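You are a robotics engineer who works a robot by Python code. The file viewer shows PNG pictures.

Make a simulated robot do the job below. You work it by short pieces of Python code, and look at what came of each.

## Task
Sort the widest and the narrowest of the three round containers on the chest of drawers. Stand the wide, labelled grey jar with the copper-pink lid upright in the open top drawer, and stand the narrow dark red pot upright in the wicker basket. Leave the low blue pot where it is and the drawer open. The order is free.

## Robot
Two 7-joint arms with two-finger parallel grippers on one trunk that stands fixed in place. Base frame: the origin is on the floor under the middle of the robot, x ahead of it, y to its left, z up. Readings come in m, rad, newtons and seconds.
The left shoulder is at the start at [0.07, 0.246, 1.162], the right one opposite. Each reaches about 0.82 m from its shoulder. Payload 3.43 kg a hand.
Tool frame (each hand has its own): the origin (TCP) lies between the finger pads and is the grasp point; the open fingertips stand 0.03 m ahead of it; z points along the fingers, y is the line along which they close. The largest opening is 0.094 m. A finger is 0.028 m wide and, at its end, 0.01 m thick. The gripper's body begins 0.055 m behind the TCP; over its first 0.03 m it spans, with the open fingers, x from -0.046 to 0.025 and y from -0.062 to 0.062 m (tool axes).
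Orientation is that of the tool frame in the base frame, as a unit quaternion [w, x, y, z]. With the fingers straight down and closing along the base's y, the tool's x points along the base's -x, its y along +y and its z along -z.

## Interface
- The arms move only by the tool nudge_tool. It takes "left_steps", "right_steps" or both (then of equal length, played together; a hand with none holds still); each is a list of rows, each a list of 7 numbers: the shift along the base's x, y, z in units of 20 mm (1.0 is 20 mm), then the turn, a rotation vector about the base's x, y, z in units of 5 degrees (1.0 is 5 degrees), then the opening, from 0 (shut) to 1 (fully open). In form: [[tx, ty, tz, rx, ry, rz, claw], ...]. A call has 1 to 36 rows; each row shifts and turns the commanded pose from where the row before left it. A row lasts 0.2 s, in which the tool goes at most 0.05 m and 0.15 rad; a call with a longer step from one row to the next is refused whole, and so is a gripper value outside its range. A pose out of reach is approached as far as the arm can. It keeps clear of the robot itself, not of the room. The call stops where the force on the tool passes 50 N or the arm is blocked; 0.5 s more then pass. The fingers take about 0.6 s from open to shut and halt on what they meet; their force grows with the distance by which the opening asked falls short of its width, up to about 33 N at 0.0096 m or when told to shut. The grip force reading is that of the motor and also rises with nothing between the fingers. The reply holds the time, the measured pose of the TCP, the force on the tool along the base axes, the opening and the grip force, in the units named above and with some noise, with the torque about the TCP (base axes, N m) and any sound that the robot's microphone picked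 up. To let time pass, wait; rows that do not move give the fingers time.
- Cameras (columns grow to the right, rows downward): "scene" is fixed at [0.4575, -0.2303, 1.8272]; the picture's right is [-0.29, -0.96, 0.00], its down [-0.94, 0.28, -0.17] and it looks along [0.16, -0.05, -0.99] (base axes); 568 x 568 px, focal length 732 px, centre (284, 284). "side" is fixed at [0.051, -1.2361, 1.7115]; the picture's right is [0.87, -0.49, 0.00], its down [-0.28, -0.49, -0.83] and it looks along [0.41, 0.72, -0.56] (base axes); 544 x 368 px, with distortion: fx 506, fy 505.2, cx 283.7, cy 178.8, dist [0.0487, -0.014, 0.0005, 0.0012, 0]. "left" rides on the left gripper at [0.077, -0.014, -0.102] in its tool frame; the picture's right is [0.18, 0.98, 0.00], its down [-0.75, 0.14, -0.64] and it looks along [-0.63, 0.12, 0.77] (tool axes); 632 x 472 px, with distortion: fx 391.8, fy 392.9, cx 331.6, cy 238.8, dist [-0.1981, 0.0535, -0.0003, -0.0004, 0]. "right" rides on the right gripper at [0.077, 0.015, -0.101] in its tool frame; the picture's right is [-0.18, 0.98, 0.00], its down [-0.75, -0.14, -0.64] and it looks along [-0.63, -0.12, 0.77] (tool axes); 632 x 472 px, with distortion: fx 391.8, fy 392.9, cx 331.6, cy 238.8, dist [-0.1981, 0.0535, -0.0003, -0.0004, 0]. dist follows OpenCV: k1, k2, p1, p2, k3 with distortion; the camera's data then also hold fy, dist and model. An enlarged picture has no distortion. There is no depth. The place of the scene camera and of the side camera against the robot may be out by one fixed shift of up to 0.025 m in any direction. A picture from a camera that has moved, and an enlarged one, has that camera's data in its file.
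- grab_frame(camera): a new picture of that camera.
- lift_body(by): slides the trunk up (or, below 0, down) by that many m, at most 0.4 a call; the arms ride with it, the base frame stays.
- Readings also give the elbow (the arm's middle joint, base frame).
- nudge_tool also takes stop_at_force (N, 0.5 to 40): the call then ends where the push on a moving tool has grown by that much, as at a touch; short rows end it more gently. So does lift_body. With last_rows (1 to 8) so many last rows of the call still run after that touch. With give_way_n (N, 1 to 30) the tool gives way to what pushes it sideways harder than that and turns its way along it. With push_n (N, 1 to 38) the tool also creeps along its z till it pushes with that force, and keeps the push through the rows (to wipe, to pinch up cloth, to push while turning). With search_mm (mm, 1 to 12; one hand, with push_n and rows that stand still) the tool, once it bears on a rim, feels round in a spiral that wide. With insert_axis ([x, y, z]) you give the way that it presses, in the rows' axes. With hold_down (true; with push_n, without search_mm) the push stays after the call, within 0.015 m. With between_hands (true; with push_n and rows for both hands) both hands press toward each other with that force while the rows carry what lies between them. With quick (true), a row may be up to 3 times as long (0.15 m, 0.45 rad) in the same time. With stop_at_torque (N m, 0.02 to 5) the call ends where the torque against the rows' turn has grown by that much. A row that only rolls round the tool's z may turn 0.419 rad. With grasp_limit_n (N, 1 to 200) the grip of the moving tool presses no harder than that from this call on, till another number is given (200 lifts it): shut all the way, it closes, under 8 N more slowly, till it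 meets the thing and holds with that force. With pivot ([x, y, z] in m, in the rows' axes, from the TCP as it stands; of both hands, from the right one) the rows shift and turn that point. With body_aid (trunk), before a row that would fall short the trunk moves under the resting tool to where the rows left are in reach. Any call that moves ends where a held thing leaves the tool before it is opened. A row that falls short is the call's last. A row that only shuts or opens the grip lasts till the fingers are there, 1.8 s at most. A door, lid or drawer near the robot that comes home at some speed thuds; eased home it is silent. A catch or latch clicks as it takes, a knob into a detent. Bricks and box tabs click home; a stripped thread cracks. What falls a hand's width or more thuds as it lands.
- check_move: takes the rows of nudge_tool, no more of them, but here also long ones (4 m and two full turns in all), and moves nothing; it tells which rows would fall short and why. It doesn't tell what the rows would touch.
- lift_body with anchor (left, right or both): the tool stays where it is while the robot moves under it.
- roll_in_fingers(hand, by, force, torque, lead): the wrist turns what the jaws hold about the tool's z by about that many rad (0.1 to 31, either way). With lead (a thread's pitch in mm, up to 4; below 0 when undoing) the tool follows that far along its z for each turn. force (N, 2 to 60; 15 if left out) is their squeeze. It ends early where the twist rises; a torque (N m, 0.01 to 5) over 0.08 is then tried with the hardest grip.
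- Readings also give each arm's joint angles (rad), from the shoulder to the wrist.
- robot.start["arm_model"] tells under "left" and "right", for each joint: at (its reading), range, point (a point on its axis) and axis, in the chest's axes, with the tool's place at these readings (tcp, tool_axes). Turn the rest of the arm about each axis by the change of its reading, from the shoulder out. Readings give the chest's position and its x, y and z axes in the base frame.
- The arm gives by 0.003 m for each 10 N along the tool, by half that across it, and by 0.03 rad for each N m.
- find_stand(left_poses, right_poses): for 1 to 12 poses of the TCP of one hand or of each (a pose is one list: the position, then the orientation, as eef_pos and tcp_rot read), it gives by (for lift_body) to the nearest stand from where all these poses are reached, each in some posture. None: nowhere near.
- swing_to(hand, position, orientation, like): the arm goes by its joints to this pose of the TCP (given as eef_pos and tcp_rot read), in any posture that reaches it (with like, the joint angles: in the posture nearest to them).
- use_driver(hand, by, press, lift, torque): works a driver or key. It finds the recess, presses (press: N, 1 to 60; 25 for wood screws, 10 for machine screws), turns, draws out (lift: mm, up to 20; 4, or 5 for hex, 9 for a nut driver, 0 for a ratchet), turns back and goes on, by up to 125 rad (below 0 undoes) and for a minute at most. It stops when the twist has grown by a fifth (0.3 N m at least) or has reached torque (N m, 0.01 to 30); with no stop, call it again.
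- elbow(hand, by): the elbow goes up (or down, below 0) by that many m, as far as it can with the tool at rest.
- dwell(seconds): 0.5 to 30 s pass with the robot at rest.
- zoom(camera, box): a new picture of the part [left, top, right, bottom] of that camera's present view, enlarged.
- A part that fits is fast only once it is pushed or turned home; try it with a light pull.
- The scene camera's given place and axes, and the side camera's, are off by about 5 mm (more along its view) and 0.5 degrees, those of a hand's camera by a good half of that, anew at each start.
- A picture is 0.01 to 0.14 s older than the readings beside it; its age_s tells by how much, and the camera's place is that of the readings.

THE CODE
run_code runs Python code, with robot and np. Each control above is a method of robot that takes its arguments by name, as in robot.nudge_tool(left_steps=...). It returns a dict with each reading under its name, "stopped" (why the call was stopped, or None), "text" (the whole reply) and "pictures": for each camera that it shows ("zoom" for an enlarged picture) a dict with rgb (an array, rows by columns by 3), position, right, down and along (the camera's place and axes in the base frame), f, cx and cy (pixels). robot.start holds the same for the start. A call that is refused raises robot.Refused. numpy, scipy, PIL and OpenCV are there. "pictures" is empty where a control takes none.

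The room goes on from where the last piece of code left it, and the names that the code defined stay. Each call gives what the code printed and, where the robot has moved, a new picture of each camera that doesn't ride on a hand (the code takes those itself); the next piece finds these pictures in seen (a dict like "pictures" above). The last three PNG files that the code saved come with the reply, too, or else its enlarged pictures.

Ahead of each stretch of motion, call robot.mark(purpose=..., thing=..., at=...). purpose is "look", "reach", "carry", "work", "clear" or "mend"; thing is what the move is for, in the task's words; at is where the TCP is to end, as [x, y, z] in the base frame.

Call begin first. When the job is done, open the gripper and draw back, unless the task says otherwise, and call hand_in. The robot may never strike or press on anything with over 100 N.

Request:
begin()

```text
The code runs in /workdir/runs/start0.
time_s: 0.0
left_eef_pos: [0.5025, -0.0843, 1.1756]
left_tcp_rot: [0.0, -0.001, 1.0, -0.001]
left_contact_force: [0.9, -0.3, 0.1]
left_wrist_torque: [0.03, -0.03, -0.04]
left_width: 0.0943
left_gripper_force: 0.0
left_joint angles: [2.386, -0.218, 0.911, 0.958, 0.127, -1.857, 1.449]
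left_elbow: [0.2771, 0.1584, 1.3521]
right_eef_pos: [0.3042, -0.3787, 1.1362]
right_tcp_rot: [0.0, 0.0, 1.0, 0.001]
right_contact_force: [0.8, -0.9, 0.1]
right_wrist_torque: [0.01, -0.02, 0.03]
right_width: 0.0938
right_gripper_force: 0.0
right_joint angles: [2.107, 1.71, 1.639, 2.29, 0.644, 2.861, 2.515]
right_elbow: [0.0576, -0.5376, 1.1595]
trunk travel left (down, up): [-0.742, 0.098]
chest position: [-0.0009, -0.0005, 1.1636]
chest axes: [[1.0, 0.0004, -0.0001], [-0.0004, 1.0, 0.0002], [0.0001, -0.0002, 1.0]]
at 0 s; pictures: scene, side
```

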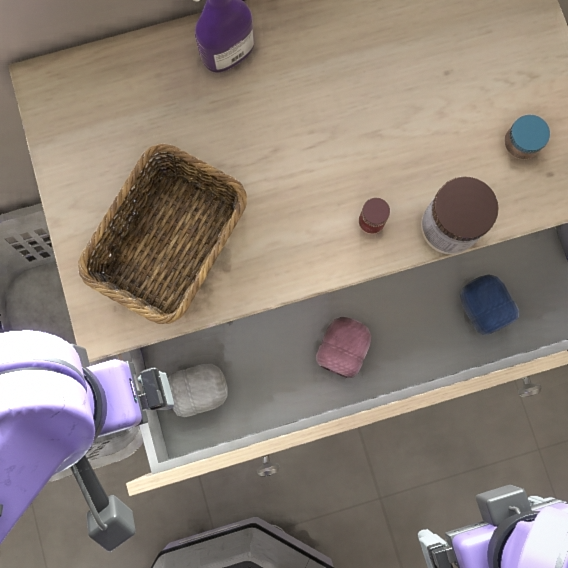

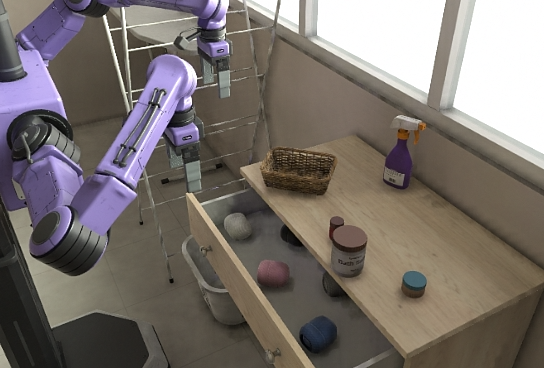

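```python
from PIL import Image
import cv2, json
S=robot.start
for k,v in S.items():
    if k not in('pictures',): print(k, v if k!='text' else '')
for k,v in S['pictures'].items():
    print(k,{a:b for a,b in v.items() if a!='rgb'})
z1=robot.zoom(camera='scene',box=[340,140,520,320])
z2=robot.zoom(camera='side',box=[300,195,440,315])
z3=robot.zoom(camera='side',box=[170,130,420,368])
for i,z in enumerate([z1,z2,z3]):
    p=z['pictures']['zoom']; print({a:b for a,b in p.items() if a!='rgb'}, p['rgb'].shape)
    Image.fromarray(p['rgb']).save(f'z{i}.png')
```

```text
stopped None
text 
time_s 0.0
left_eef_pos [0.5025, -0.0843, 1.1756]
left_tcp_rot [0.0, -0.001, 1.0, -0.001]
left_contact_force [0.9, -0.3, 0.1]
left_wrist_torque [0.03, -0.03, -0.04]
left_width 0.0943
left_gripper_force 0.0
left_joint angles [2.386, -0.218, 0.911, 0.958, 0.127, -1.857, 1.449]
left_elbow [0.2771, 0.1584, 1.3521]
right_eef_pos [0.3042, -0.3787, 1.1362]
right_tcp_rot [0.0, 0.0, 1.0, 0.001]
right_contact_force [0.8, -0.9, 0.1]
right_wrist_torque [0.01, -0.02, 0.03]
right_width 0.0938
right_gripper_force 0.0
right_joint angles [2.107, 1.71, 1.639, 2.29, 0.644, 2.861, 2.515]
right_elbow [0.0576, -0.5376, 1.1595]
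trunk travel left (down, up) [-0.742, 0.098]
chest position [-0.0009, -0.0005, 1.1636]
chest axes [[1.0, 0.0004, -0.0001], [-0.0004, 1.0, 0.0002], [0.0001, -0.0002, 1.0]]
arm_model {'left': {'at': [2.38552, -0.21886, 0.91176, 0.95888, 0.12706, -1.85703, 1.44862], 'range': [[-1.15192, 2.96706], [-0.40143, 2.56563], [-2.56563, 2.56563], [0.03491, 2.51327], [-2.86234, 2.86234], [-2.86234, 2.86234], [-3.00197, 3.00197]], 'point': [[0.0699, 0.1773, -0.001], [0.0699, 0.2466, -0.001], [0.128, 0.2277, 0.0607], [0.2735, 0.1608, 0.1885], [0.354, 0.0877, 0.211], [0.5025, -0.0843, 0.2024], [0.5025, -0.0843, 0.1474]], 'axis': [[0.0, -1.0, 0.0002], [-0.7277, 0.0002, 0.6859], [-0.6696, 0.217, -0.7103], [0.6665, 0.5976, -0.4457], [-0.653, 0.7564, 0.0378], [-0.8596, -0.1058, 0.4999], [-0.0004, 0.0004, 1.0]], 'slides': [False, False, False, False, False, False, False], 'tcp': [0.5026, -0.0844, 0.0124], 'tool_axes': [[-1.0, -0.0005, -0.0004], [-0.0005, 1.0, -0.0004], [0.0004, -0.0004, -1.0]]}, 'right': {'at': [2.10679, 1.71025, 1.63956, 2.28917, 0.64472, 2.86007, 2.51554], 'range': [[-1.15192, 2.96706], [-0.40143, 2.56563], [-2.56563, 2.56563], [0.03491, 2.51327], [-2.86234, 2.86234], [-2.86234, 2.86234], [-3.00197, 3.00197]], 'point': [[0.0699, -0.1768, -0.0009], [0.0699, -0.246, -0.0009], [0.0595, -0.332, -0.007], [0.0594, -0.5369, -0.0046], [0.1467, -0.5031, 0.0552], [0.304, -0.3786, 0.1623], [0.3041, -0.3785, 0.1073]], 'axis': [[0.0, -1.0, 0.0002], [0.5107, -0.0002, -0.8598], [-0.1195, -0.9903, -0.0707], [-0.568, 0.0097, 0.823], [0.6918, 0.5475, 0.4709], [0.507, 0.7026, -0.4994], [0.0006, 0.0007, -1.0]], 'slides': [False, False, False, False, False, False, False], 'tcp': [0.3041, -0.3784, -0.0277], 'tool_axes': [[-1.0, -0.001, -0.0006], [-0.001, 1.0, 0.0007], [0.0006, 0.0007, -1.0]]}}
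scene {'position': array([ 0.4575, -0.2303,  1.8272]), 'right': array([-0.2862, -0.9582,  0.    ]), 'down': array([-0.9446,  0.2822, -0.1675]), 'along': array([ 0.1605, -0.0479, -0.9859]), 'f': 731.7, 'cx': 284.0, 'cy': 284.0, 'age_s': 0.117}
right {'position': array([ 0.2286, -0.3633,  1.237 ]), 'right': array([0.1834, 0.9831, 0.0019]), 'down': array([ 0.7541, -0.1419,  0.6413]), 'along': array([ 0.6307, -0.1161, -0.7672]), 'f': 391.8, 'cx': 331.6, 'cy': 238.8, 'fy': 392.9, 'dist': array([-0.1981,  0.0535, -0.0003, -0.0004,  0.    ]), 'model': 'radial', 'age_s': 0.042}
left {'position': array([ 0.4262, -0.0989,  1.2766]), 'right': array([-0.1847,  0.9828,  0.0015]), 'down': array([0.7544, 0.1408, 0.6411]), 'along': array([ 0.6299,  0.1195, -0.7675]), 'f': 391.8, 'cx': 331.6, 'cy': 238.8, 'fy': 392.9, 'dist': array([-0.1981,  0.0535, -0.0003, -0.0004,  0.    ]), 'model': 'radial', 'age_s': 0.035}
side {'position': array([ 0.051 , -1.2361,  1.7115]), 'right': array([ 0.8713, -0.4908,  0.    ]), 'down': array([-0.2751, -0.4883, -0.8282]), 'along': array([ 0.4065,  0.7216, -0.5604]), 'f': 506.0, 'cx': 283.7, 'cy': 178.8, 'fy': 505.2, 'dist': array([ 0.0487, -0.014 ,  0.0005,  0.0012,  0.    ]), 'model': 'radial', 'age_s': 0.094}
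{'position': array([ 0.4575, -0.2303,  1.8272]), 'right': array([-0.2862, -0.9582,  0.    ]), 'down': array([-0.9446,  0.2822, -0.1675]), 'along': array([ 0.1605, -0.0479, -0.9859]), 'f': 2308.9, 'cx': -176.7, 'cy': 454.4, 'age_s': 0.117} (568, 568, 3)
{'position': array([ 0.051 , -1.2361,  1.7115]), 'right': array([ 0.8713, -0.4908,  0.    ]), 'down': array([-0.2751, -0.4883, -0.8282]), 'along': array([ 0.4065,  0.7216, -0.5604]), 'f': 1567.9, 'cx': 6.0, 'cy': -50.0, 'age_s': 0.094} (371, 544, 3)
{'position': array([ 0.051 , -1.2361,  1.7115]), 'right': array([ 0.8713, -0.4908,  0.    ]), 'down': array([-0.2751, -0.4883, -0.8282]), 'along': array([ 0.4065,  0.7216, -0.5604]), 'f': 792.4, 'cx': 254.5, 'cy': 76.5, 'age_s': 0.094} (371, 544, 3)
at 0 s; pictures: z0.png, z1.png, z2.png
```

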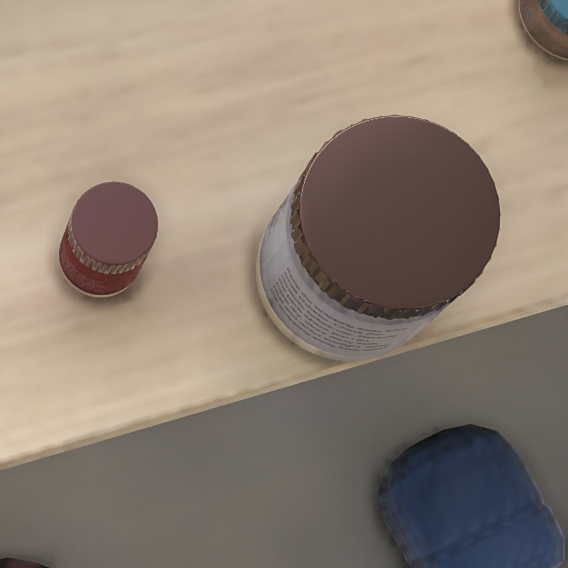

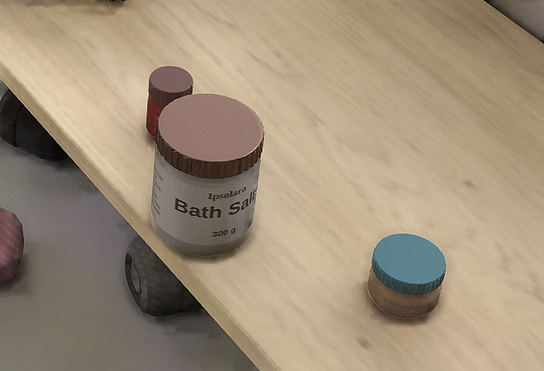

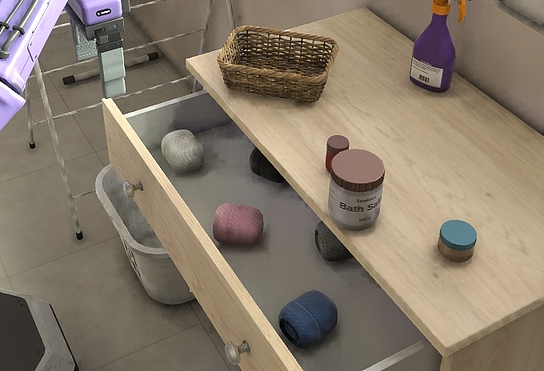

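```python
def ray(p,u,v):
    fx=p['f']; fy=p.get('fy',fx)
    if 'dist' in p and p['dist'] is not None:
        K=np.array([[fx,0,p['cx']],[0,fy,p['cy']],[0,0,1.]])
        x,y=cv2.undistortPointsIter(np.array([[[u,v]]],float),K,np.array(p['dist'],float),None,None,(3,100,1e-9))[0,0]
    else:
        x=(u-p['cx'])/fx;y=(v-p['cy'])/fy
    d=np.array(p['right'])*x+np.array(p['down'])*y+np.array(p['along'])
    return np.array(p['position'],float),d/np.linalg.norm(d)
def onz(p,u,v,z):
    o,d=ray(p,u,v); return o+d*(z-o[2])/d[2]
def tri(*obs):
    A=np.zeros((3,3));b=np.zeros(3);rs=[ray(*o) for o in obs]
    for o,d in rs:
        M=np.eye(3)-np.outer(d,d);A+=M;b+=M@o
    X=np.linalg.solve(A,b)
    return X.round(4),[round(float(np.linalg.norm(np.cross(X-o,d))),4) for o,d in rs]
def proj(p,X):
    X=np.atleast_2d(np.array(X,float))-p['position']
    x=X@p['right']/(X@p['along']);y=X@p['down']/(X@p['along'])
    if 'dist' in p:
        k1,k2,p1,p2,k3=p['dist'];r=x*x+y*y;s=1+k1*r+k2*r*r+k3*r**3
        x,y=x*s+2*p1*x*y+p2*(r+2*x*x),y*s+p1*(r+2*y*y)+2*p2*x*y
    return np.c_[p['f']*x+p['cx'],p.get('fy',p['f'])*y+p['cy']]
Z1,Z2,Z3=[z['pictures']['zoom'] for z in (z1,z2,z3)]
sc=S['pictures']['scene'];sd=S['pictures']['side']
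print('jar top',tri((Z1,400,213),(Z2,211,127)))
print('red top',tri((Z1,114,223),(Z2,171,79)))
print('blue top',tri((sc,530,133),(Z2,409,258)))
print('chest corner front-left',tri((sc,89,361),(Z3,187,60)))
print('chest corner back-left',tri((sc,10,64),(Z3,365,8)))
print('drawer front left corner',tri((sc,128,488),(Z3,106,99)))
print('pink sock',tri((sc,344,347),(Z3,239,225)))
print('blue sock',tri((sc,490,304),(Z3,309,318)))
print('grey sock',tri((sc,197,390),(Z3,182,150)))
for c in('left','right'):
    Image.fromarray(S['pictures'][c]['rgb']).save(c+'.png')
```

```text
jar top (array([ 0.6307, -0.5219,  0.9362]), [0.0005, 0.0005])
red top (array([ 0.6679, -0.4193,  0.8963]), [0.0001, 0.0001])
blue top (array([ 0.7169, -0.6587,  0.8758]), [0.0002, 0.0002])
chest corner front-left (array([0.5923, 0.0026, 0.8417]), [0.0001, 0.0001])
chest corner back-left (array([1.0407, 0.0095, 0.836 ]), [0.0012, 0.0012])
drawer front left corner (array([0.4158, 0.002 , 0.8073]), [0.0004, 0.0004])
pink sock (array([ 0.5206, -0.3444,  0.7144]), [0.0012, 0.0012])
blue sock (array([ 0.5183, -0.5774,  0.7183]), [0.0002, 0.0002])
grey sock (array([ 0.5205, -0.1129,  0.719 ]), [0.0003, 0.0003])
at 0 s; pictures: left.png, right.png
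```

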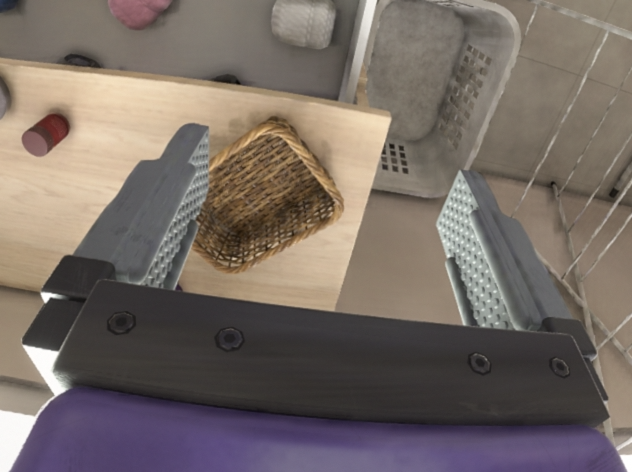

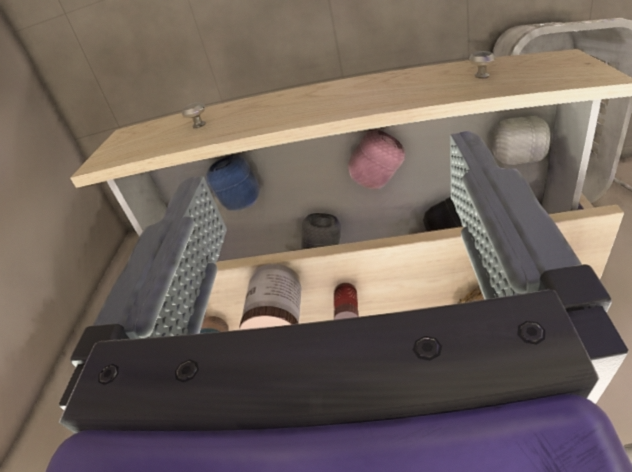

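```python
def Zm(c,box,name=None):
    p=robot.zoom(camera=c,box=box)['pictures']['zoom']
    if name: Image.fromarray(p['rgb']).save(name)
    return p
La=Zm('left',[0,70,140,175],'a.png')
Lb=Zm('left',[190,70,430,280],'b.png')
Ra=Zm('right',[220,220,400,340],'c.png')
```

```text
at 0 s; pictures: a.png, b.png, c.png
```

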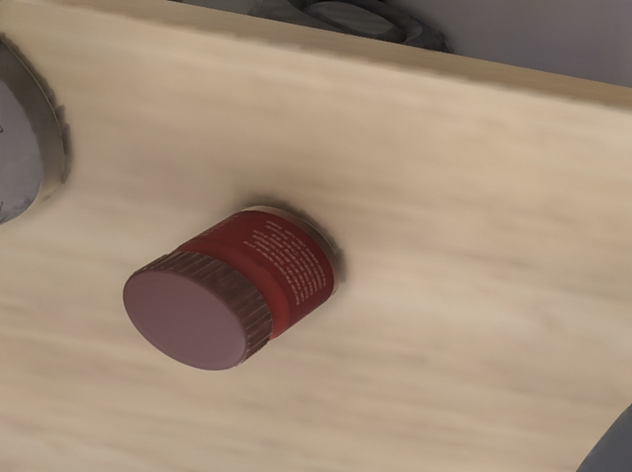

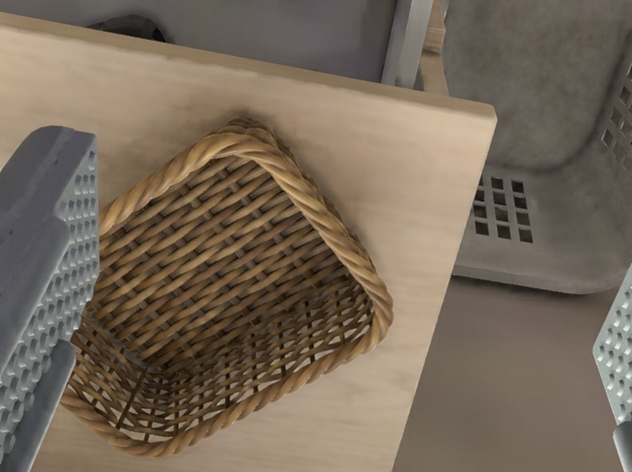

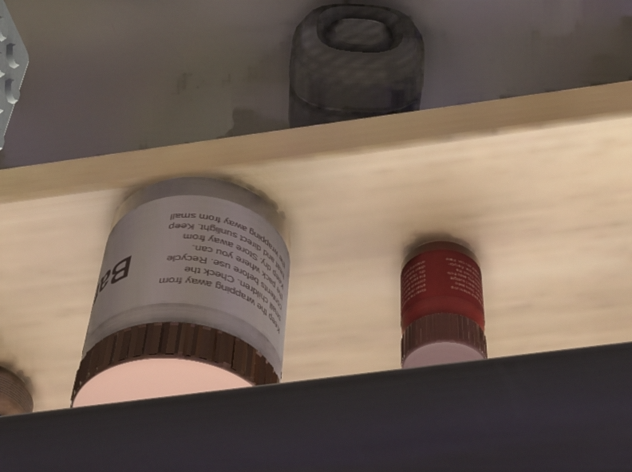

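```python
Rb=Zm('right',[440,40,632,260],'a.png')
Sa=Zm('scene',[50,130,290,400],'b.png')
Sb=Zm('side',[225,125,355,215],'c.png')
```

```text
at 0 s; pictures: a.png, b.png, c.png
```

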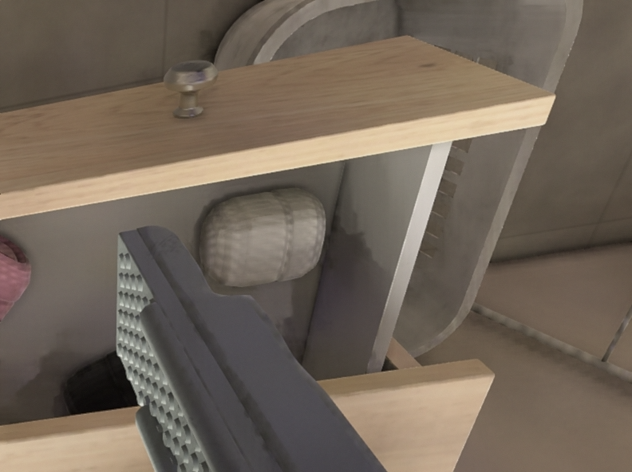

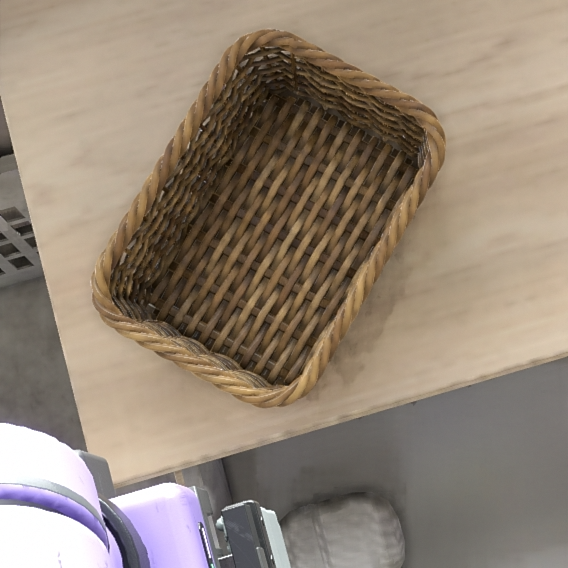

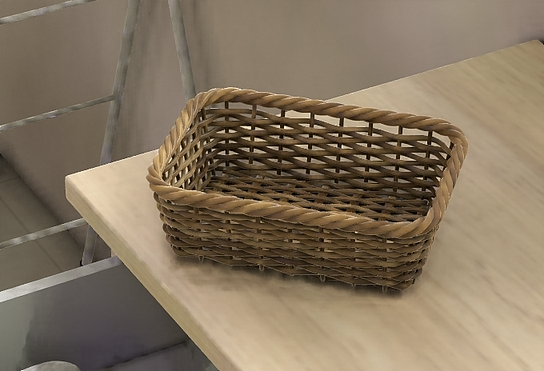

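```python
Lf=S['pictures']['left'];Rf=S['pictures']['right']
print('corner top hands',tri((Lb,497,119),(Rb,494,376)))
print('corner bottom hands',tri((Lb,494,105),(Rb,478,359)))
print('corner side on z .84',onz(Sb,66,177,.84), 'scene edges',onz(Sa,1,97,.84),onz(Sa,87,445,.84),onz(Sa,116,485,.84),onz(Sa,567,352,.84))
print('grey sock hands',tri((Lf,304,22),(Rf,521,140)))
print('pink sock hands',tri((Lf,140,4),(Rf,377,158)))
print('red top hands',tri((La,184,319),(Ra,444,362)))
for z in (.88,.89,.9,.91):print(z,onz(La,184,319,z),onz(Ra,444,362,z))
print('drawer front left corner',[onz(Rb,555,96,z).round(4) for z in (.79,.80,.81,.82)])
print('drawer front right corner',[onz(Rf,71,179,z).round(4) for z in (.79,.80,.81,.82)])
for n,a,b,c in [('near',(280,398),(153,180),(240,143)),('left',(98,300),(210,93),(388,325)),('far',(262,36),(460,133),(150,452)),('right',(440,130),(425,230),None)]:
    print(n,tri((Sa,*a),(Sb,*b)))
    if c: print('   ',onz(Lb,*c,.905),onz(Lb,*c,.915))
```

```text
corner top hands (array([0.5986, 0.0068, 0.8219]), [0.0028, 0.0028])
corner bottom hands (array([0.5982, 0.0076, 0.8016]), [0.0026, 0.0026])
corner side on z .84 [0.59239481 0.00772669 0.84      ] scene edges [0.86524256 0.01200411 0.84      ] [0.62297225 0.01296274 0.84      ] [0.59280023 0.00136175 0.84      ] [ 0.59254656 -0.29983532  0.84      ]
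grey sock hands (array([ 0.5273, -0.118 ,  0.7005]), [0.0007, 0.0007])
pink sock hands (array([ 0.5297, -0.3481,  0.6958]), [0.0036, 0.0036])
red top hands (array([ 0.6698, -0.4231,  0.8805]), [0.0006, 0.0006])
0.88 [ 0.66957352 -0.42288632  0.88      ] [ 0.67123995 -0.42354183  0.88      ]
0.89 [ 0.66343702 -0.41471723  0.89      ] [ 0.65884107 -0.42185439  0.89      ]
0.9 [ 0.65730052 -0.40654813  0.9       ] [ 0.64644219 -0.42016694  0.9       ]
0.91 [ 0.65116402 -0.39837904  0.91      ] [ 0.63404332 -0.41847949  0.91      ]
drawer front left corner [array([ 0.4167, -0.0015,  0.79  ]), array([ 0.4125, -0.0096,  0.8   ]), array([ 0.4083, -0.0177,  0.81  ]), array([ 0.4041, -0.0258,  0.82  ])]
drawer front right corner [array([ 0.417 , -0.7786,  0.79  ]), array([ 0.4128, -0.7693,  0.8   ]), array([ 0.4086, -0.76  ,  0.81  ]), array([ 0.4044, -0.7507,  0.82  ])]
near (array([ 0.6048, -0.121 ,  0.9062]), [0.0014, 0.0014])
    [ 0.59850977 -0.12626209  0.905     ] [ 0.5938728  -0.12552575  0.915     ]
left (array([ 0.6972, -0.031 ,  0.9043]), [0.001, 0.001])
    [ 0.68870077 -0.03700516  0.905     ] [ 0.6816367  -0.03867079  0.915     ]
far (array([ 0.8319, -0.1702,  0.9026]), [0.0007, 0.0007])
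    [ 0.81168124 -0.16341363  0.905     ] [ 0.80130769 -0.16167753  0.915     ]
right (array([ 0.7416, -0.2606,  0.9   ]), [0.0005, 0.0005])
at 0 s; pictures: none, as the robot has not moved
```

```python
Da=Zm('side',[180,170,290,250],'a.png')
Db=Zm('scene',[300,230,568,440],'b.png')
Dc=Zm('side',[140,100,260,200],'c.png')
```

```text
at 0 s; pictures: a.png, b.png, c.png
```

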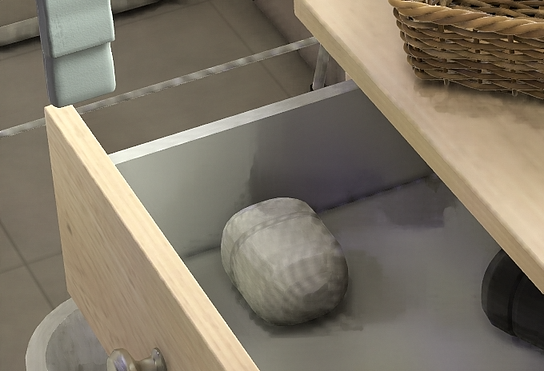

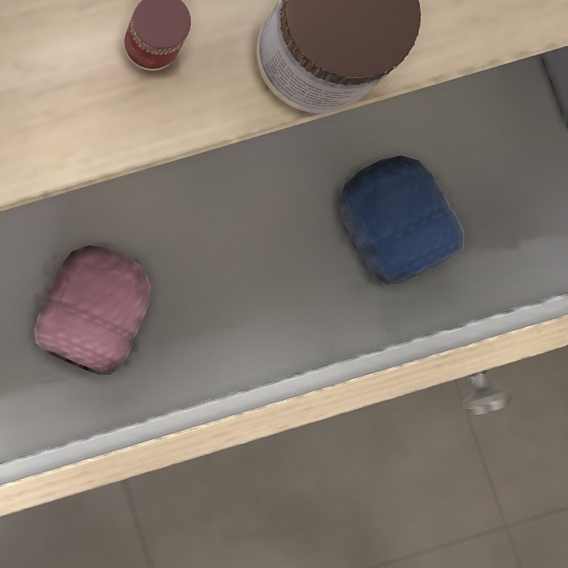

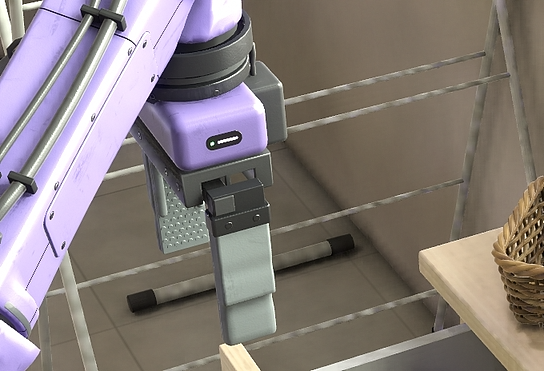

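```python
from scipy.spatial.transform import Rotation as Rot, Slerp
SH=np.array([0.003,-0.003,-0.017])
def fix(p):
    q=dict(p);q['position']=p['position']+SH;return q
def triyz(*obs):
    A=np.zeros((2,2));b=np.zeros(2)
    for o in obs:
        o,d=ray(*o);o=o[1:];d=d[1:]/np.linalg.norm(d[1:]);M=np.eye(2)-np.outer(d,d);A+=M;b+=M@o
    return np.linalg.solve(A,b).round(4)
print('floor line',triyz((fix(Da),430,176),(Rb,348,161)),triyz((fix(Da),190,258),(Rb,303,365)),triyz((fix(Da),430,176),(fix(Sa),223,460)))
print('wall top',triyz((fix(Da),355,88),(Rb,432,145)))
for n,u in [('pink',(151,285)),('pink',(148,268)),('pink',(125,360)),('blue',(340,205)),('blue',(375,275)),('floor front',(280,382))]: print(n,onz(fix(Db),*u,.70 if n!='floor front' else .67))
print('drawer front',onz(fix(Db),280,402,.79),onz(fix(Db),280,432,.79),'chest edge',onz(fix(Db),200,152,.823))
print('right fingertip check',proj(fix(Dc),[[0.3042-.014,-0.3787-.057,1.1062],[0.3042+.014,-0.3787-.057,1.1062]]),proj(Dc,[[0.3042-.014,-0.3787-.057,1.1062],[0.3042+.014,-0.3787-.057,1.1062]]))
R0=Rot.from_quat([0,1,0,0])
def ori(t,yaw=0): return Rot.from_euler('z',yaw,degrees=True)*Rot.from_euler('y',-t,degrees=True)*R0
def q2R(q): return Rot.from_quat([q[1],q[2],q[3],q[0]])
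def R2q(R): q=R.as_quat(); return [q[3],q[0],q[1],q[2]]
print(ori(15).as_matrix().round(3))
def longrows(p,R,wps):
    rows=[];p=np.array(p,float)
    for q,Q,c in wps:
        q=np.array(q,float)
        rows.append([*((q-p)/.02),*(np.degrees((Q*R.inv()).as_rotvec())/5),c]);p,R=q,Q
    return [[float(x) for x in r] for r in rows]
p0=np.array(S['right_eef_pos']);Q0=q2R(S['right_tcp_rot'])
for t,yaw in [(0,0),(5,0),(10,0),(10,-15),(15,0),(15,-15)]:
    r=robot.check_move(right_steps=longrows(p0,Q0,[((.615,-.525,.98),ori(t,yaw),1),((.634,-.525,.898),ori(t,yaw),1),((.634,-.525,.93),ori(t,yaw),1),((.52,-.465,.93),ori(t),1),((.52,-.465,.745),ori(t),1)]))
    print(t,yaw,r['text'])
```

```text
floor line [-0.0457  0.6688] [-0.0451  0.6676] [-0.046   0.6691]
wall top [-0.0517  0.7706]
pink [ 0.52718137 -0.39163936  0.7       ]
pink [ 0.53946536 -0.39331356  0.7       ]
pink [ 0.48151531 -0.35756694  0.7       ]
blue [ 0.54330882 -0.54044718  0.7       ]
blue [ 0.48798781 -0.54801777  0.7       ]
floor front [ 0.43452528 -0.46441012  0.67      ]
drawer front [ 0.42500745 -0.43596988  0.79      ] [ 0.40672808 -0.42982708  0.79      ] chest edge [ 0.59291199 -0.43084668  0.823     ]
right fingertip check [[229.76400883 348.31768683]
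 [278.74072921 333.4719234 ]] [[240.30679925 375.09166535]
 [288.75660905 360.07295158]]
[[-0.966  0.     0.259]
 [ 0.     1.     0.   ]
 [-0.259  0.    -0.966]]
0 0 right hand would fall short: row 2, 3 (row 2: the arm is stretched; short by 0.019 m and 0.0 rad; another posture of the arm reaches the last pose; with body_aid the robot looks for a place from which the rows are in reach)
5 0 every row is in reach
10 0 every row is in reach
10 -15 every row is in reach
15 0 every row is in reach
15 -15 every row is in reach
at 0 s; pictures: scene, side
```

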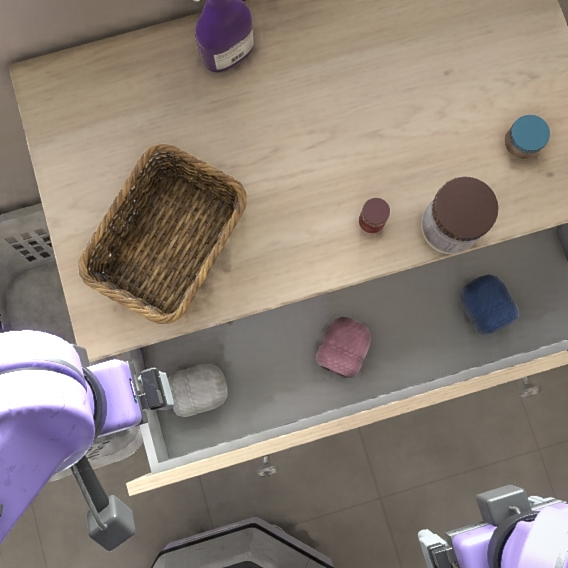

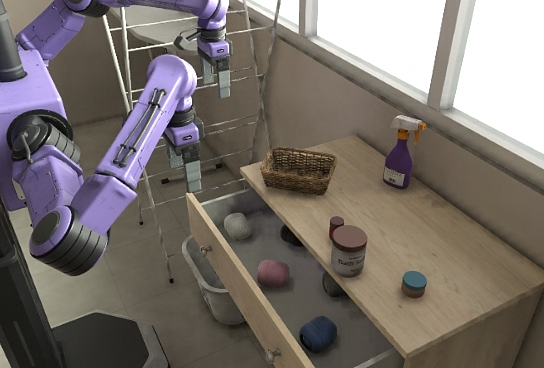

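```python
from scipy.special import comb
CMD={'p':p0.copy(),'R':Q0,'c':1.0}
def bez(P,n=400):
    P=np.array(P,float);k=len(P)-1;s=np.linspace(0,1,n)[:,None]
    return sum(comb(k,i)*s**i*(1-s)**(k-i)*P[i] for i in range(k+1))
def plan(ctrl,R=None,c=None,n=10,crange=(0,1),rrange=(0,1),st=None,pts=None):
    st=st or CMD
    C=bez([st['p']]+list(ctrl)) if pts is None else pts
    L=np.r_[0,np.cumsum(np.linalg.norm(np.diff(C,axis=0),axis=1))]
    u=np.linspace(0,1,n+1);s=0.25*u+0.75*(3*u**2-2*u**3)
    P=np.c_[[np.interp(s*L[-1],L,C[:,i]) for i in range(3)]].T
    R=st['R'] if R is None else R;c=st['c'] if c is None else c
    rv=np.degrees((R*st['R'].inv()).as_rotvec())/5
    sr=np.clip((s-rrange[0])/(rrange[1]-rrange[0]),0,1);scl=np.clip((s-crange[0])/(crange[1]-crange[0]),0,1)
    rows=[[float(x) for x in [*((P[i+1]-P[i])/.02),*(rv*(sr[i+1]-sr[i])),st['c']+(c-st['c'])*scl[i+1]]] for i in range(n)]
    return rows,{'p':P[-1].copy(),'R':R,'c':c},P
def show(r):
    print({k:v for k,v in r.items() if k.startswith('right') or k in('stopped','time_s','chest position','left_eef_pos') or 'sound' in k})
def go(pl,**kw):
    rows,end,P=pl
    r=robot.nudge_tool(right_steps=rows,**kw);CMD.update(end)
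    if r['stopped']: CMD['p']=np.array(r['right_eef_pos'])
    show(r);return r
Rj=ori(8);G=np.array([.634,-.525,.900]);pre=G-0.075*Rj.as_matrix()[:,2]
pl=plan([(.59,-.525,1.09),pre],R=Rj,n=13)
print(pl[2].round(3));print(robot.check_move(right_steps=pl[0])['text'])
robot.mark(purpose='reach',thing='wide grey jar with the copper-pink lid',at=G.tolist())
r=go(pl)
H1=robot.grab_frame(camera='right')['pictures']['right'];Image.fromarray(H1['rgb']).save('a.png')
H1z=Zm('right',[170,20,470,245],'b.png')
Sz=Zm('side',[280,150,420,290],'c.png')
```

```text
[[ 0.304 -0.379  1.136]
 [ 0.316 -0.385  1.134]
 [ 0.335 -0.394  1.131]
 [ 0.361 -0.407  1.126]
 [ 0.392 -0.423  1.119]
 [ 0.426 -0.44   1.11 ]
 [ 0.462 -0.458  1.099]
 [ 0.499 -0.475  1.085]
 [ 0.534 -0.492  1.069]
 [ 0.565 -0.505  1.05 ]
 [ 0.591 -0.516  1.028]
 [ 0.609 -0.522  1.006]
 [ 0.619 -0.525  0.986]
 [ 0.624 -0.525  0.974]]
every row is in reach
{'stopped': None, 'time_s': 3.2, 'left_eef_pos': [0.5028, -0.0846, 1.1754], 'right_eef_pos': [0.6218, -0.5269, 0.9723], 'right_tcp_rot': [0.07, -0.002, 0.998, 0.002], 'right_contact_force': [1.1, 0.0, 0.0], 'right_wrist_torque': [0.01, -0.03, 0.0], 'right_width': 0.0938, 'right_gripper_force': 0.0, 'right_joint angles': [1.613, 0.932, 1.48, 0.822, 1.134, 1.686, 2.512], 'right_elbow': [0.2615, -0.4615, 1.1654], "right joints allow a turn about the tool's z of": [0.524, -5.411], 'chest position': [-0.0008, -0.0004, 1.1632]}
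at 3 s; pictures: scene, side, a.png, b.png, c.png
```

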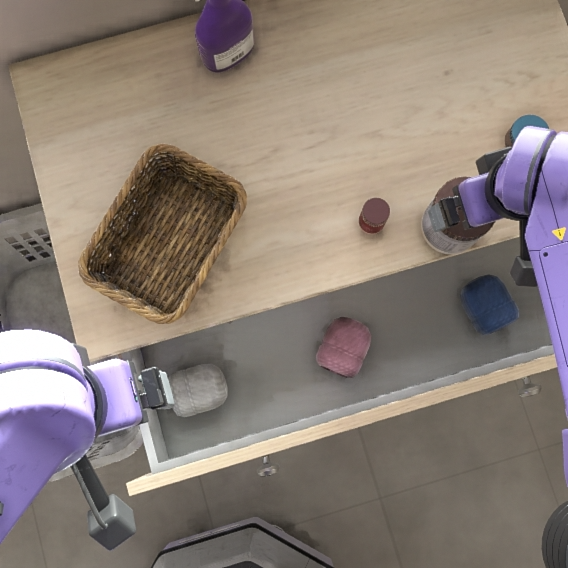

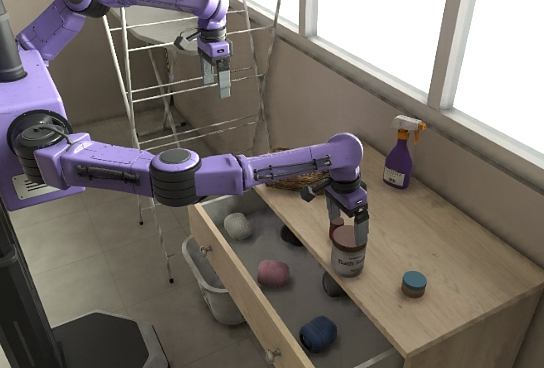

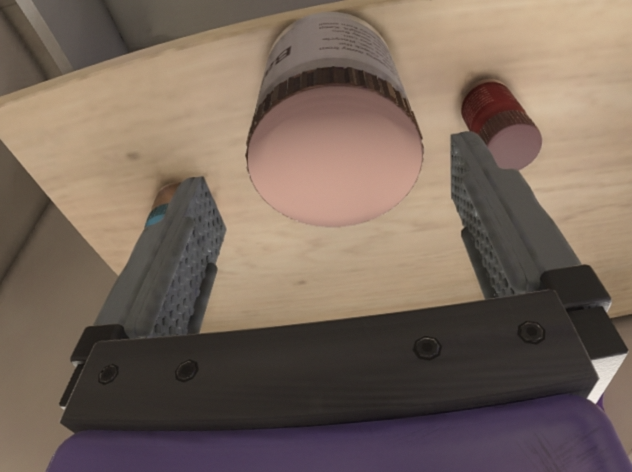

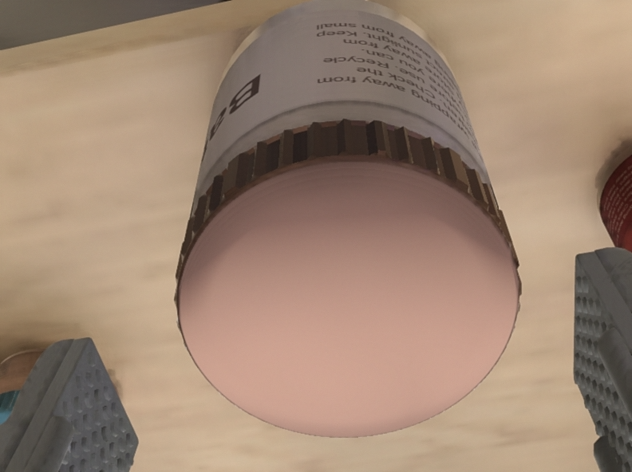

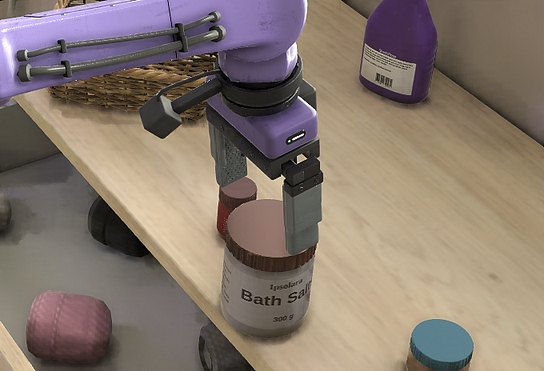

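```python
def circ(p,pts,z):
    X=np.array([onz(p,u,v,z)[:2] for u,v in pts])
    a=np.linalg.lstsq(np.c_[2*X,np.ones(len(X))],(X**2).sum(1),rcond=None)[0]
    rr=np.sqrt(a[2]+a[0]**2+a[1]**2)
    return a[:2].round(4),round(2*rr,4),round(float(np.std(np.linalg.norm(X-a[:2],axis=1))),4)
pts=[(179,305),(350,156),(519,295),(352,437),(230,195),(470,197),(230,400),(470,392)]
for z in(.91,.915,.92,.925): print(z,circ(H1z,pts,z), circ(Ra,[(73,400),(100,372),(160,354),(220,364),(253,383)],z))
print('scene',circ(fix(Z1),[(301,208),(395,116),(500,215),(403,309)],.919))
for z in(.875,.88,.885): print(z,onz(H1,515,147,z),onz(La,184,319,z))
print(tri((H1,515,147),(La,184,319),(Ra,444,362)))
# fingertips in tool frame, check of the camera
Rn=q2R(r['right_tcp_rot']).as_matrix();pn=np.array(r['right_eef_pos'])
for u in[(204,177),(226,231),(451,135),(451,194)]:
    o,d=ray(H1,*u);o=Rn.T@(o-pn);d=Rn.T@d;print((o+d*(0.03-o[2])/d[2]).round(4))
H1r=Zm('right',[430,65,580,180],'a.png')
```

```text
0.91 (array([ 0.6466, -0.5275]), np.float64(0.0847), 0.0002) (array([ 0.6496, -0.53  ]), np.float64(0.0807), 0.0005)
0.915 (array([ 0.6429, -0.527 ]), np.float64(0.0819), 0.0002) (array([ 0.6432, -0.5274]), np.float64(0.0795), 0.0005)
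0.92 (array([ 0.6391, -0.5265]), np.float64(0.0791), 0.0002) (array([ 0.6367, -0.5249]), np.float64(0.0783), 0.0005)
0.925 (array([ 0.6353, -0.526 ]), np.float64(0.0763), 0.0002) (array([ 0.6303, -0.5223]), np.float64(0.077), 0.0005)
scene (array([ 0.6337, -0.5251]), np.float64(0.0794), 0.0)
0.875 [ 0.67854344 -0.42193118  0.875     ] [ 0.67264177 -0.42697087  0.875     ]
0.88 [ 0.67462307 -0.42436213  0.88      ] [ 0.66957352 -0.42288632  0.88      ]
0.885 [ 0.6707027  -0.42679307  0.885     ] [ 0.66650527 -0.41880177  0.885     ]
(array([ 0.6723, -0.4242,  0.8794]), [0.0022, 0.002, 0.0005])
[ 0.0087 -0.0494  0.03  ]
[-0.019  -0.0502  0.03  ]
[0.009  0.0466 0.03  ]
[-0.0174  0.0464  0.03  ]
at 3 s; pictures: a.png
```

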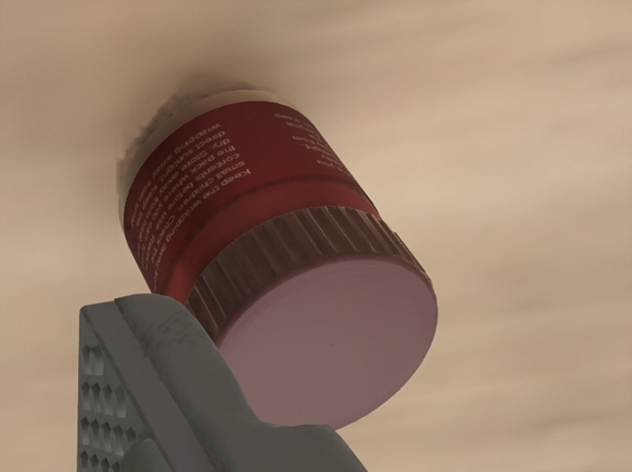

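```python
G=np.array([.637,-.5238,.900])
robot.mark(purpose='reach',thing='wide grey jar with the copper-pink lid',at=G.tolist())
rows,end,P=plan([G],n=7)
rows+= [[0,0,0,0,0,0,1.0],[0,0,0,0,0,0,0.0]];end['c']=0.0
print(robot.check_move(right_steps=rows)['text'])
r=go((rows,end,P))
H2=robot.grab_frame(camera='right')['pictures']['right'];Image.fromarray(H2['rgb']).save('a.png')
Sz=Zm('side',[280,170,420,300],'c.png')
```

```text
every row is in reach
{'stopped': None, 'time_s': 6.4, 'left_eef_pos': [0.5027, -0.0846, 1.1754], 'right_eef_pos': [0.6364, -0.5238, 0.899], 'right_tcp_rot': [0.071, -0.002, 0.997, 0.003], 'right_contact_force': [1.0, 0.1, 1.4], 'right_mean force': [0.11, -0.01, 0.05], 'right_wrist_torque': [0.0, -0.07, 0.02], 'right_width': 0.0805, 'right_gripper_force': 32.7, 'right_joint angles': [1.452, 0.808, 1.518, 0.627, 1.22, 1.527, 2.499], 'right_elbow': [0.2923, -0.4361, 1.1325], "right joints allow a turn about the tool's z of": [0.524, -5.411], 'chest position': [-0.0008, -0.0004, 1.1632]}
at 6 s; pictures: scene, side, a.png, c.png
```

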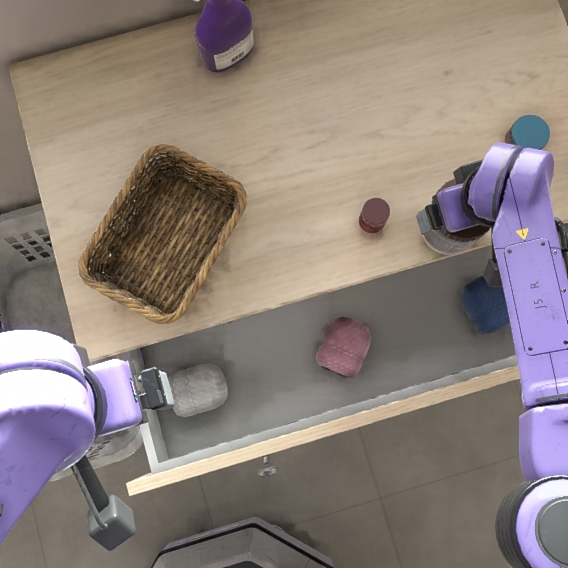

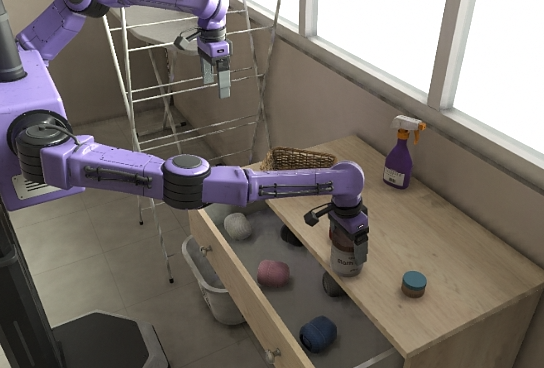

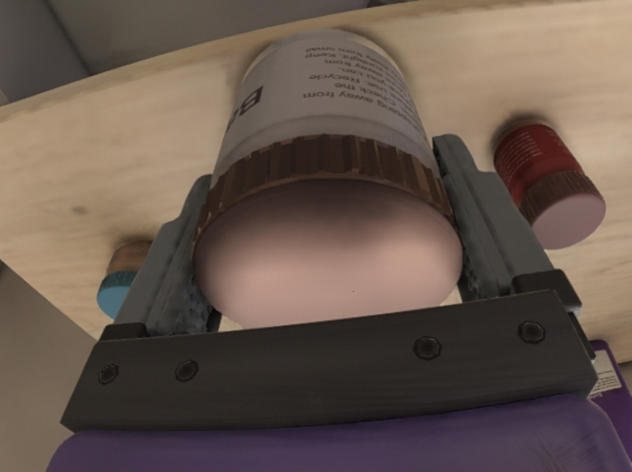

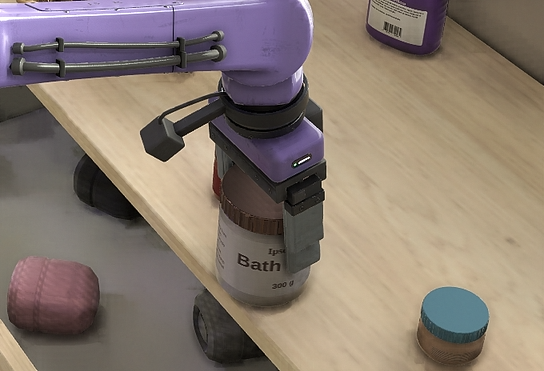

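```python
H2r=Zm('right',[470,105,632,260])
pl=plan([(.637,-.5238,.965),(.53,-.47,.975),(.505,-.463,.95),(.517,-.467,.87),(.517,-.467,.762)],n=18)
print(pl[2].round(3))
assert all(p[2]>0.915 for p in pl[2][3:] if p[0]>0.535)
t=robot.check_move(right_steps=pl[0])['text'];print(t);assert t.startswith('every')
robot.mark(purpose='carry',thing='wide grey jar, into the open top drawer',at=[.517,-.467,.746])
r=go(pl)
H3=robot.grab_frame(camera='right')['pictures']['right'];Image.fromarray(H3['rgb']).save('a.png')
Sz=Zm('side',[210,200,380,360],'b.png')
Image.fromarray(H2r['rgb']).save('c.png')
```

```text
[[ 0.637 -0.524  0.9  ]
 [ 0.637 -0.524  0.907]
 [ 0.634 -0.522  0.917]
 [ 0.627 -0.519  0.929]
 [ 0.615 -0.513  0.94 ]
 [ 0.6   -0.505  0.948]
 [ 0.581 -0.496  0.952]
 [ 0.56  -0.487  0.951]
 [ 0.54  -0.478  0.941]
 [ 0.527 -0.471  0.922]
 [ 0.52  -0.468  0.898]
 [ 0.517 -0.467  0.874]
 [ 0.516 -0.467  0.851]
 [ 0.516 -0.467  0.83 ]
 [ 0.516 -0.467  0.81 ]
 [ 0.517 -0.467  0.793]
 [ 0.517 -0.467  0.779]
 [ 0.517 -0.467  0.769]
 [ 0.517 -0.467  0.762]]
every row is in reach
{'stopped': 'stopped in row 8 (right hand): the held thing left the tool; the commanded pose is now the measured one', 'time_s': 8.7, 'left_eef_pos': [0.5033, -0.0853, 1.1748], 'right_eef_pos': [0.557, -0.4824, 0.9467], 'right_tcp_rot': [0.073, -0.002, 0.997, -0.003], 'right_contact_force': [0.8, 0.2, 1.9], 'right_wrist_torque': [0.04, -0.01, 0.03], 'right_width': 0.0, 'right_gripper_force': 25.4, 'right_joint angles': [1.592, 1.227, 1.468, 1.398, 1.086, 1.606, 2.834], 'right_elbow': [0.1961, -0.51, 1.1597], "right joints allow a turn about the tool's z of": [0.175, -5.76], 'chest position': [-0.0004, 0.0, 1.1632]}
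at 9 s; pictures: scene, side, a.png, b.png, c.png
```

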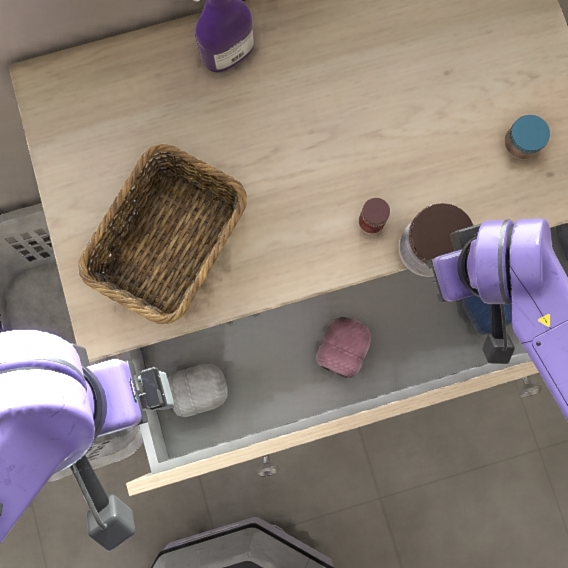

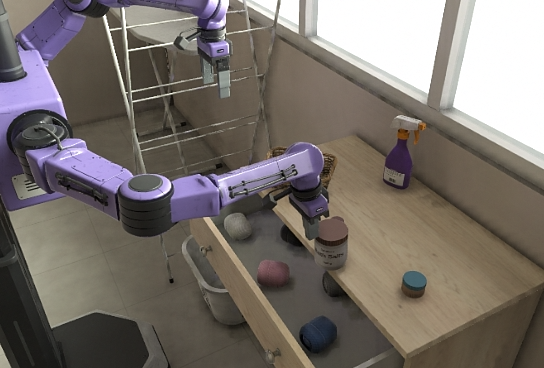

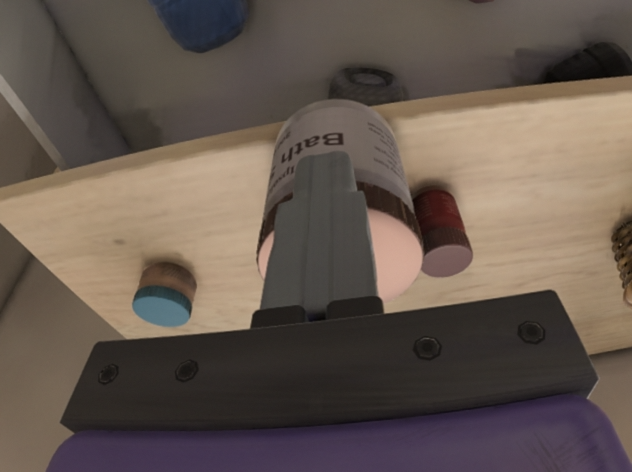

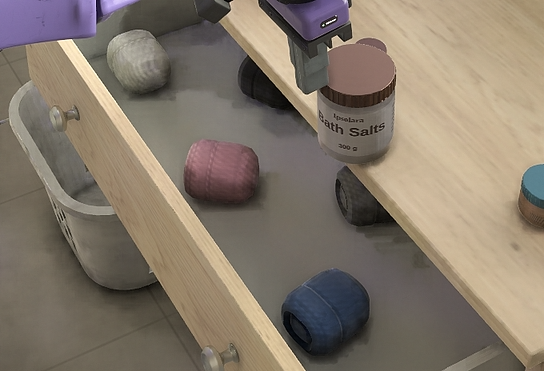

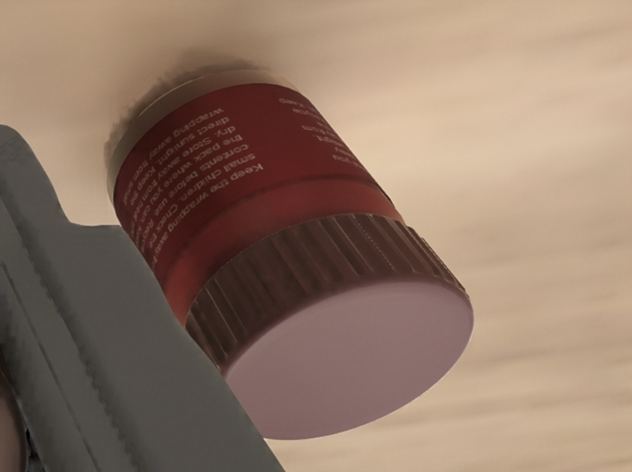

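```python
print(r['text'])
for z in(.915,.92,.925): print('old grip',z,circ(H2,[(194,262),(330,180),(462,255),(250,197),(410,196),(215,310),(445,295)],z))
J1=Zm('scene',[345,180,495,300],'a.png')
J2=Zm('side',[290,195,380,280],'b.png')
J3=Zm('right',[210,85,500,320],'c.png')
```

```text
time_s: 8.7
left_eef_pos: [0.5033, -0.0853, 1.1748]
left_tcp_rot: [0.0, -0.001, 1.0, -0.001]
left_contact_force: [-0.4, -0.9, 0.4]
left_wrist_torque: [-0.01, -0.03, 0.0]
left_width: 0.0943
left_gripper_force: 0.1
left_joint angles: [2.386, -0.22, 0.911, 0.956, 0.127, -1.859, 1.449]
left_elbow: [0.2755, 0.1612, 1.3497]
right_eef_pos: [0.557, -0.4824, 0.9467]
right_tcp_rot: [0.073, -0.002, 0.997, -0.003]
right_contact_force: [0.8, 0.2, 1.9]
right_wrist_torque: [0.04, -0.01, 0.03]
right_width: 0.0
right_gripper_force: 25.4
right_joint angles: [1.592, 1.227, 1.468, 1.398, 1.086, 1.606, 2.834]
right_elbow: [0.1961, -0.51, 1.1597]
right joints allow a turn about the tool's z of: [0.175, -5.76]
trunk travel left (down, up): [-0.741, 0.099]
chest position: [-0.0004, 0.0, 1.1632]
chest axes: [[1.0, 0.0001, -0.0006], [-0.0001, 1.0, -0.0002], [0.0006, 0.0002, 1.0]]
stopped in row 8 (right hand): the held thing left the tool; the commanded pose is now the measured one
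old grip 0.915 (array([ 0.647 , -0.5274]), np.float64(0.0847), 0.0004)
old grip 0.92 (array([ 0.6401, -0.5262]), np.float64(0.0789), 0.0004)
old grip 0.925 (array([ 0.6332, -0.525 ]), np.float64(0.0731), 0.0004)
at 9 s; pictures: a.png, b.png, c.png
```

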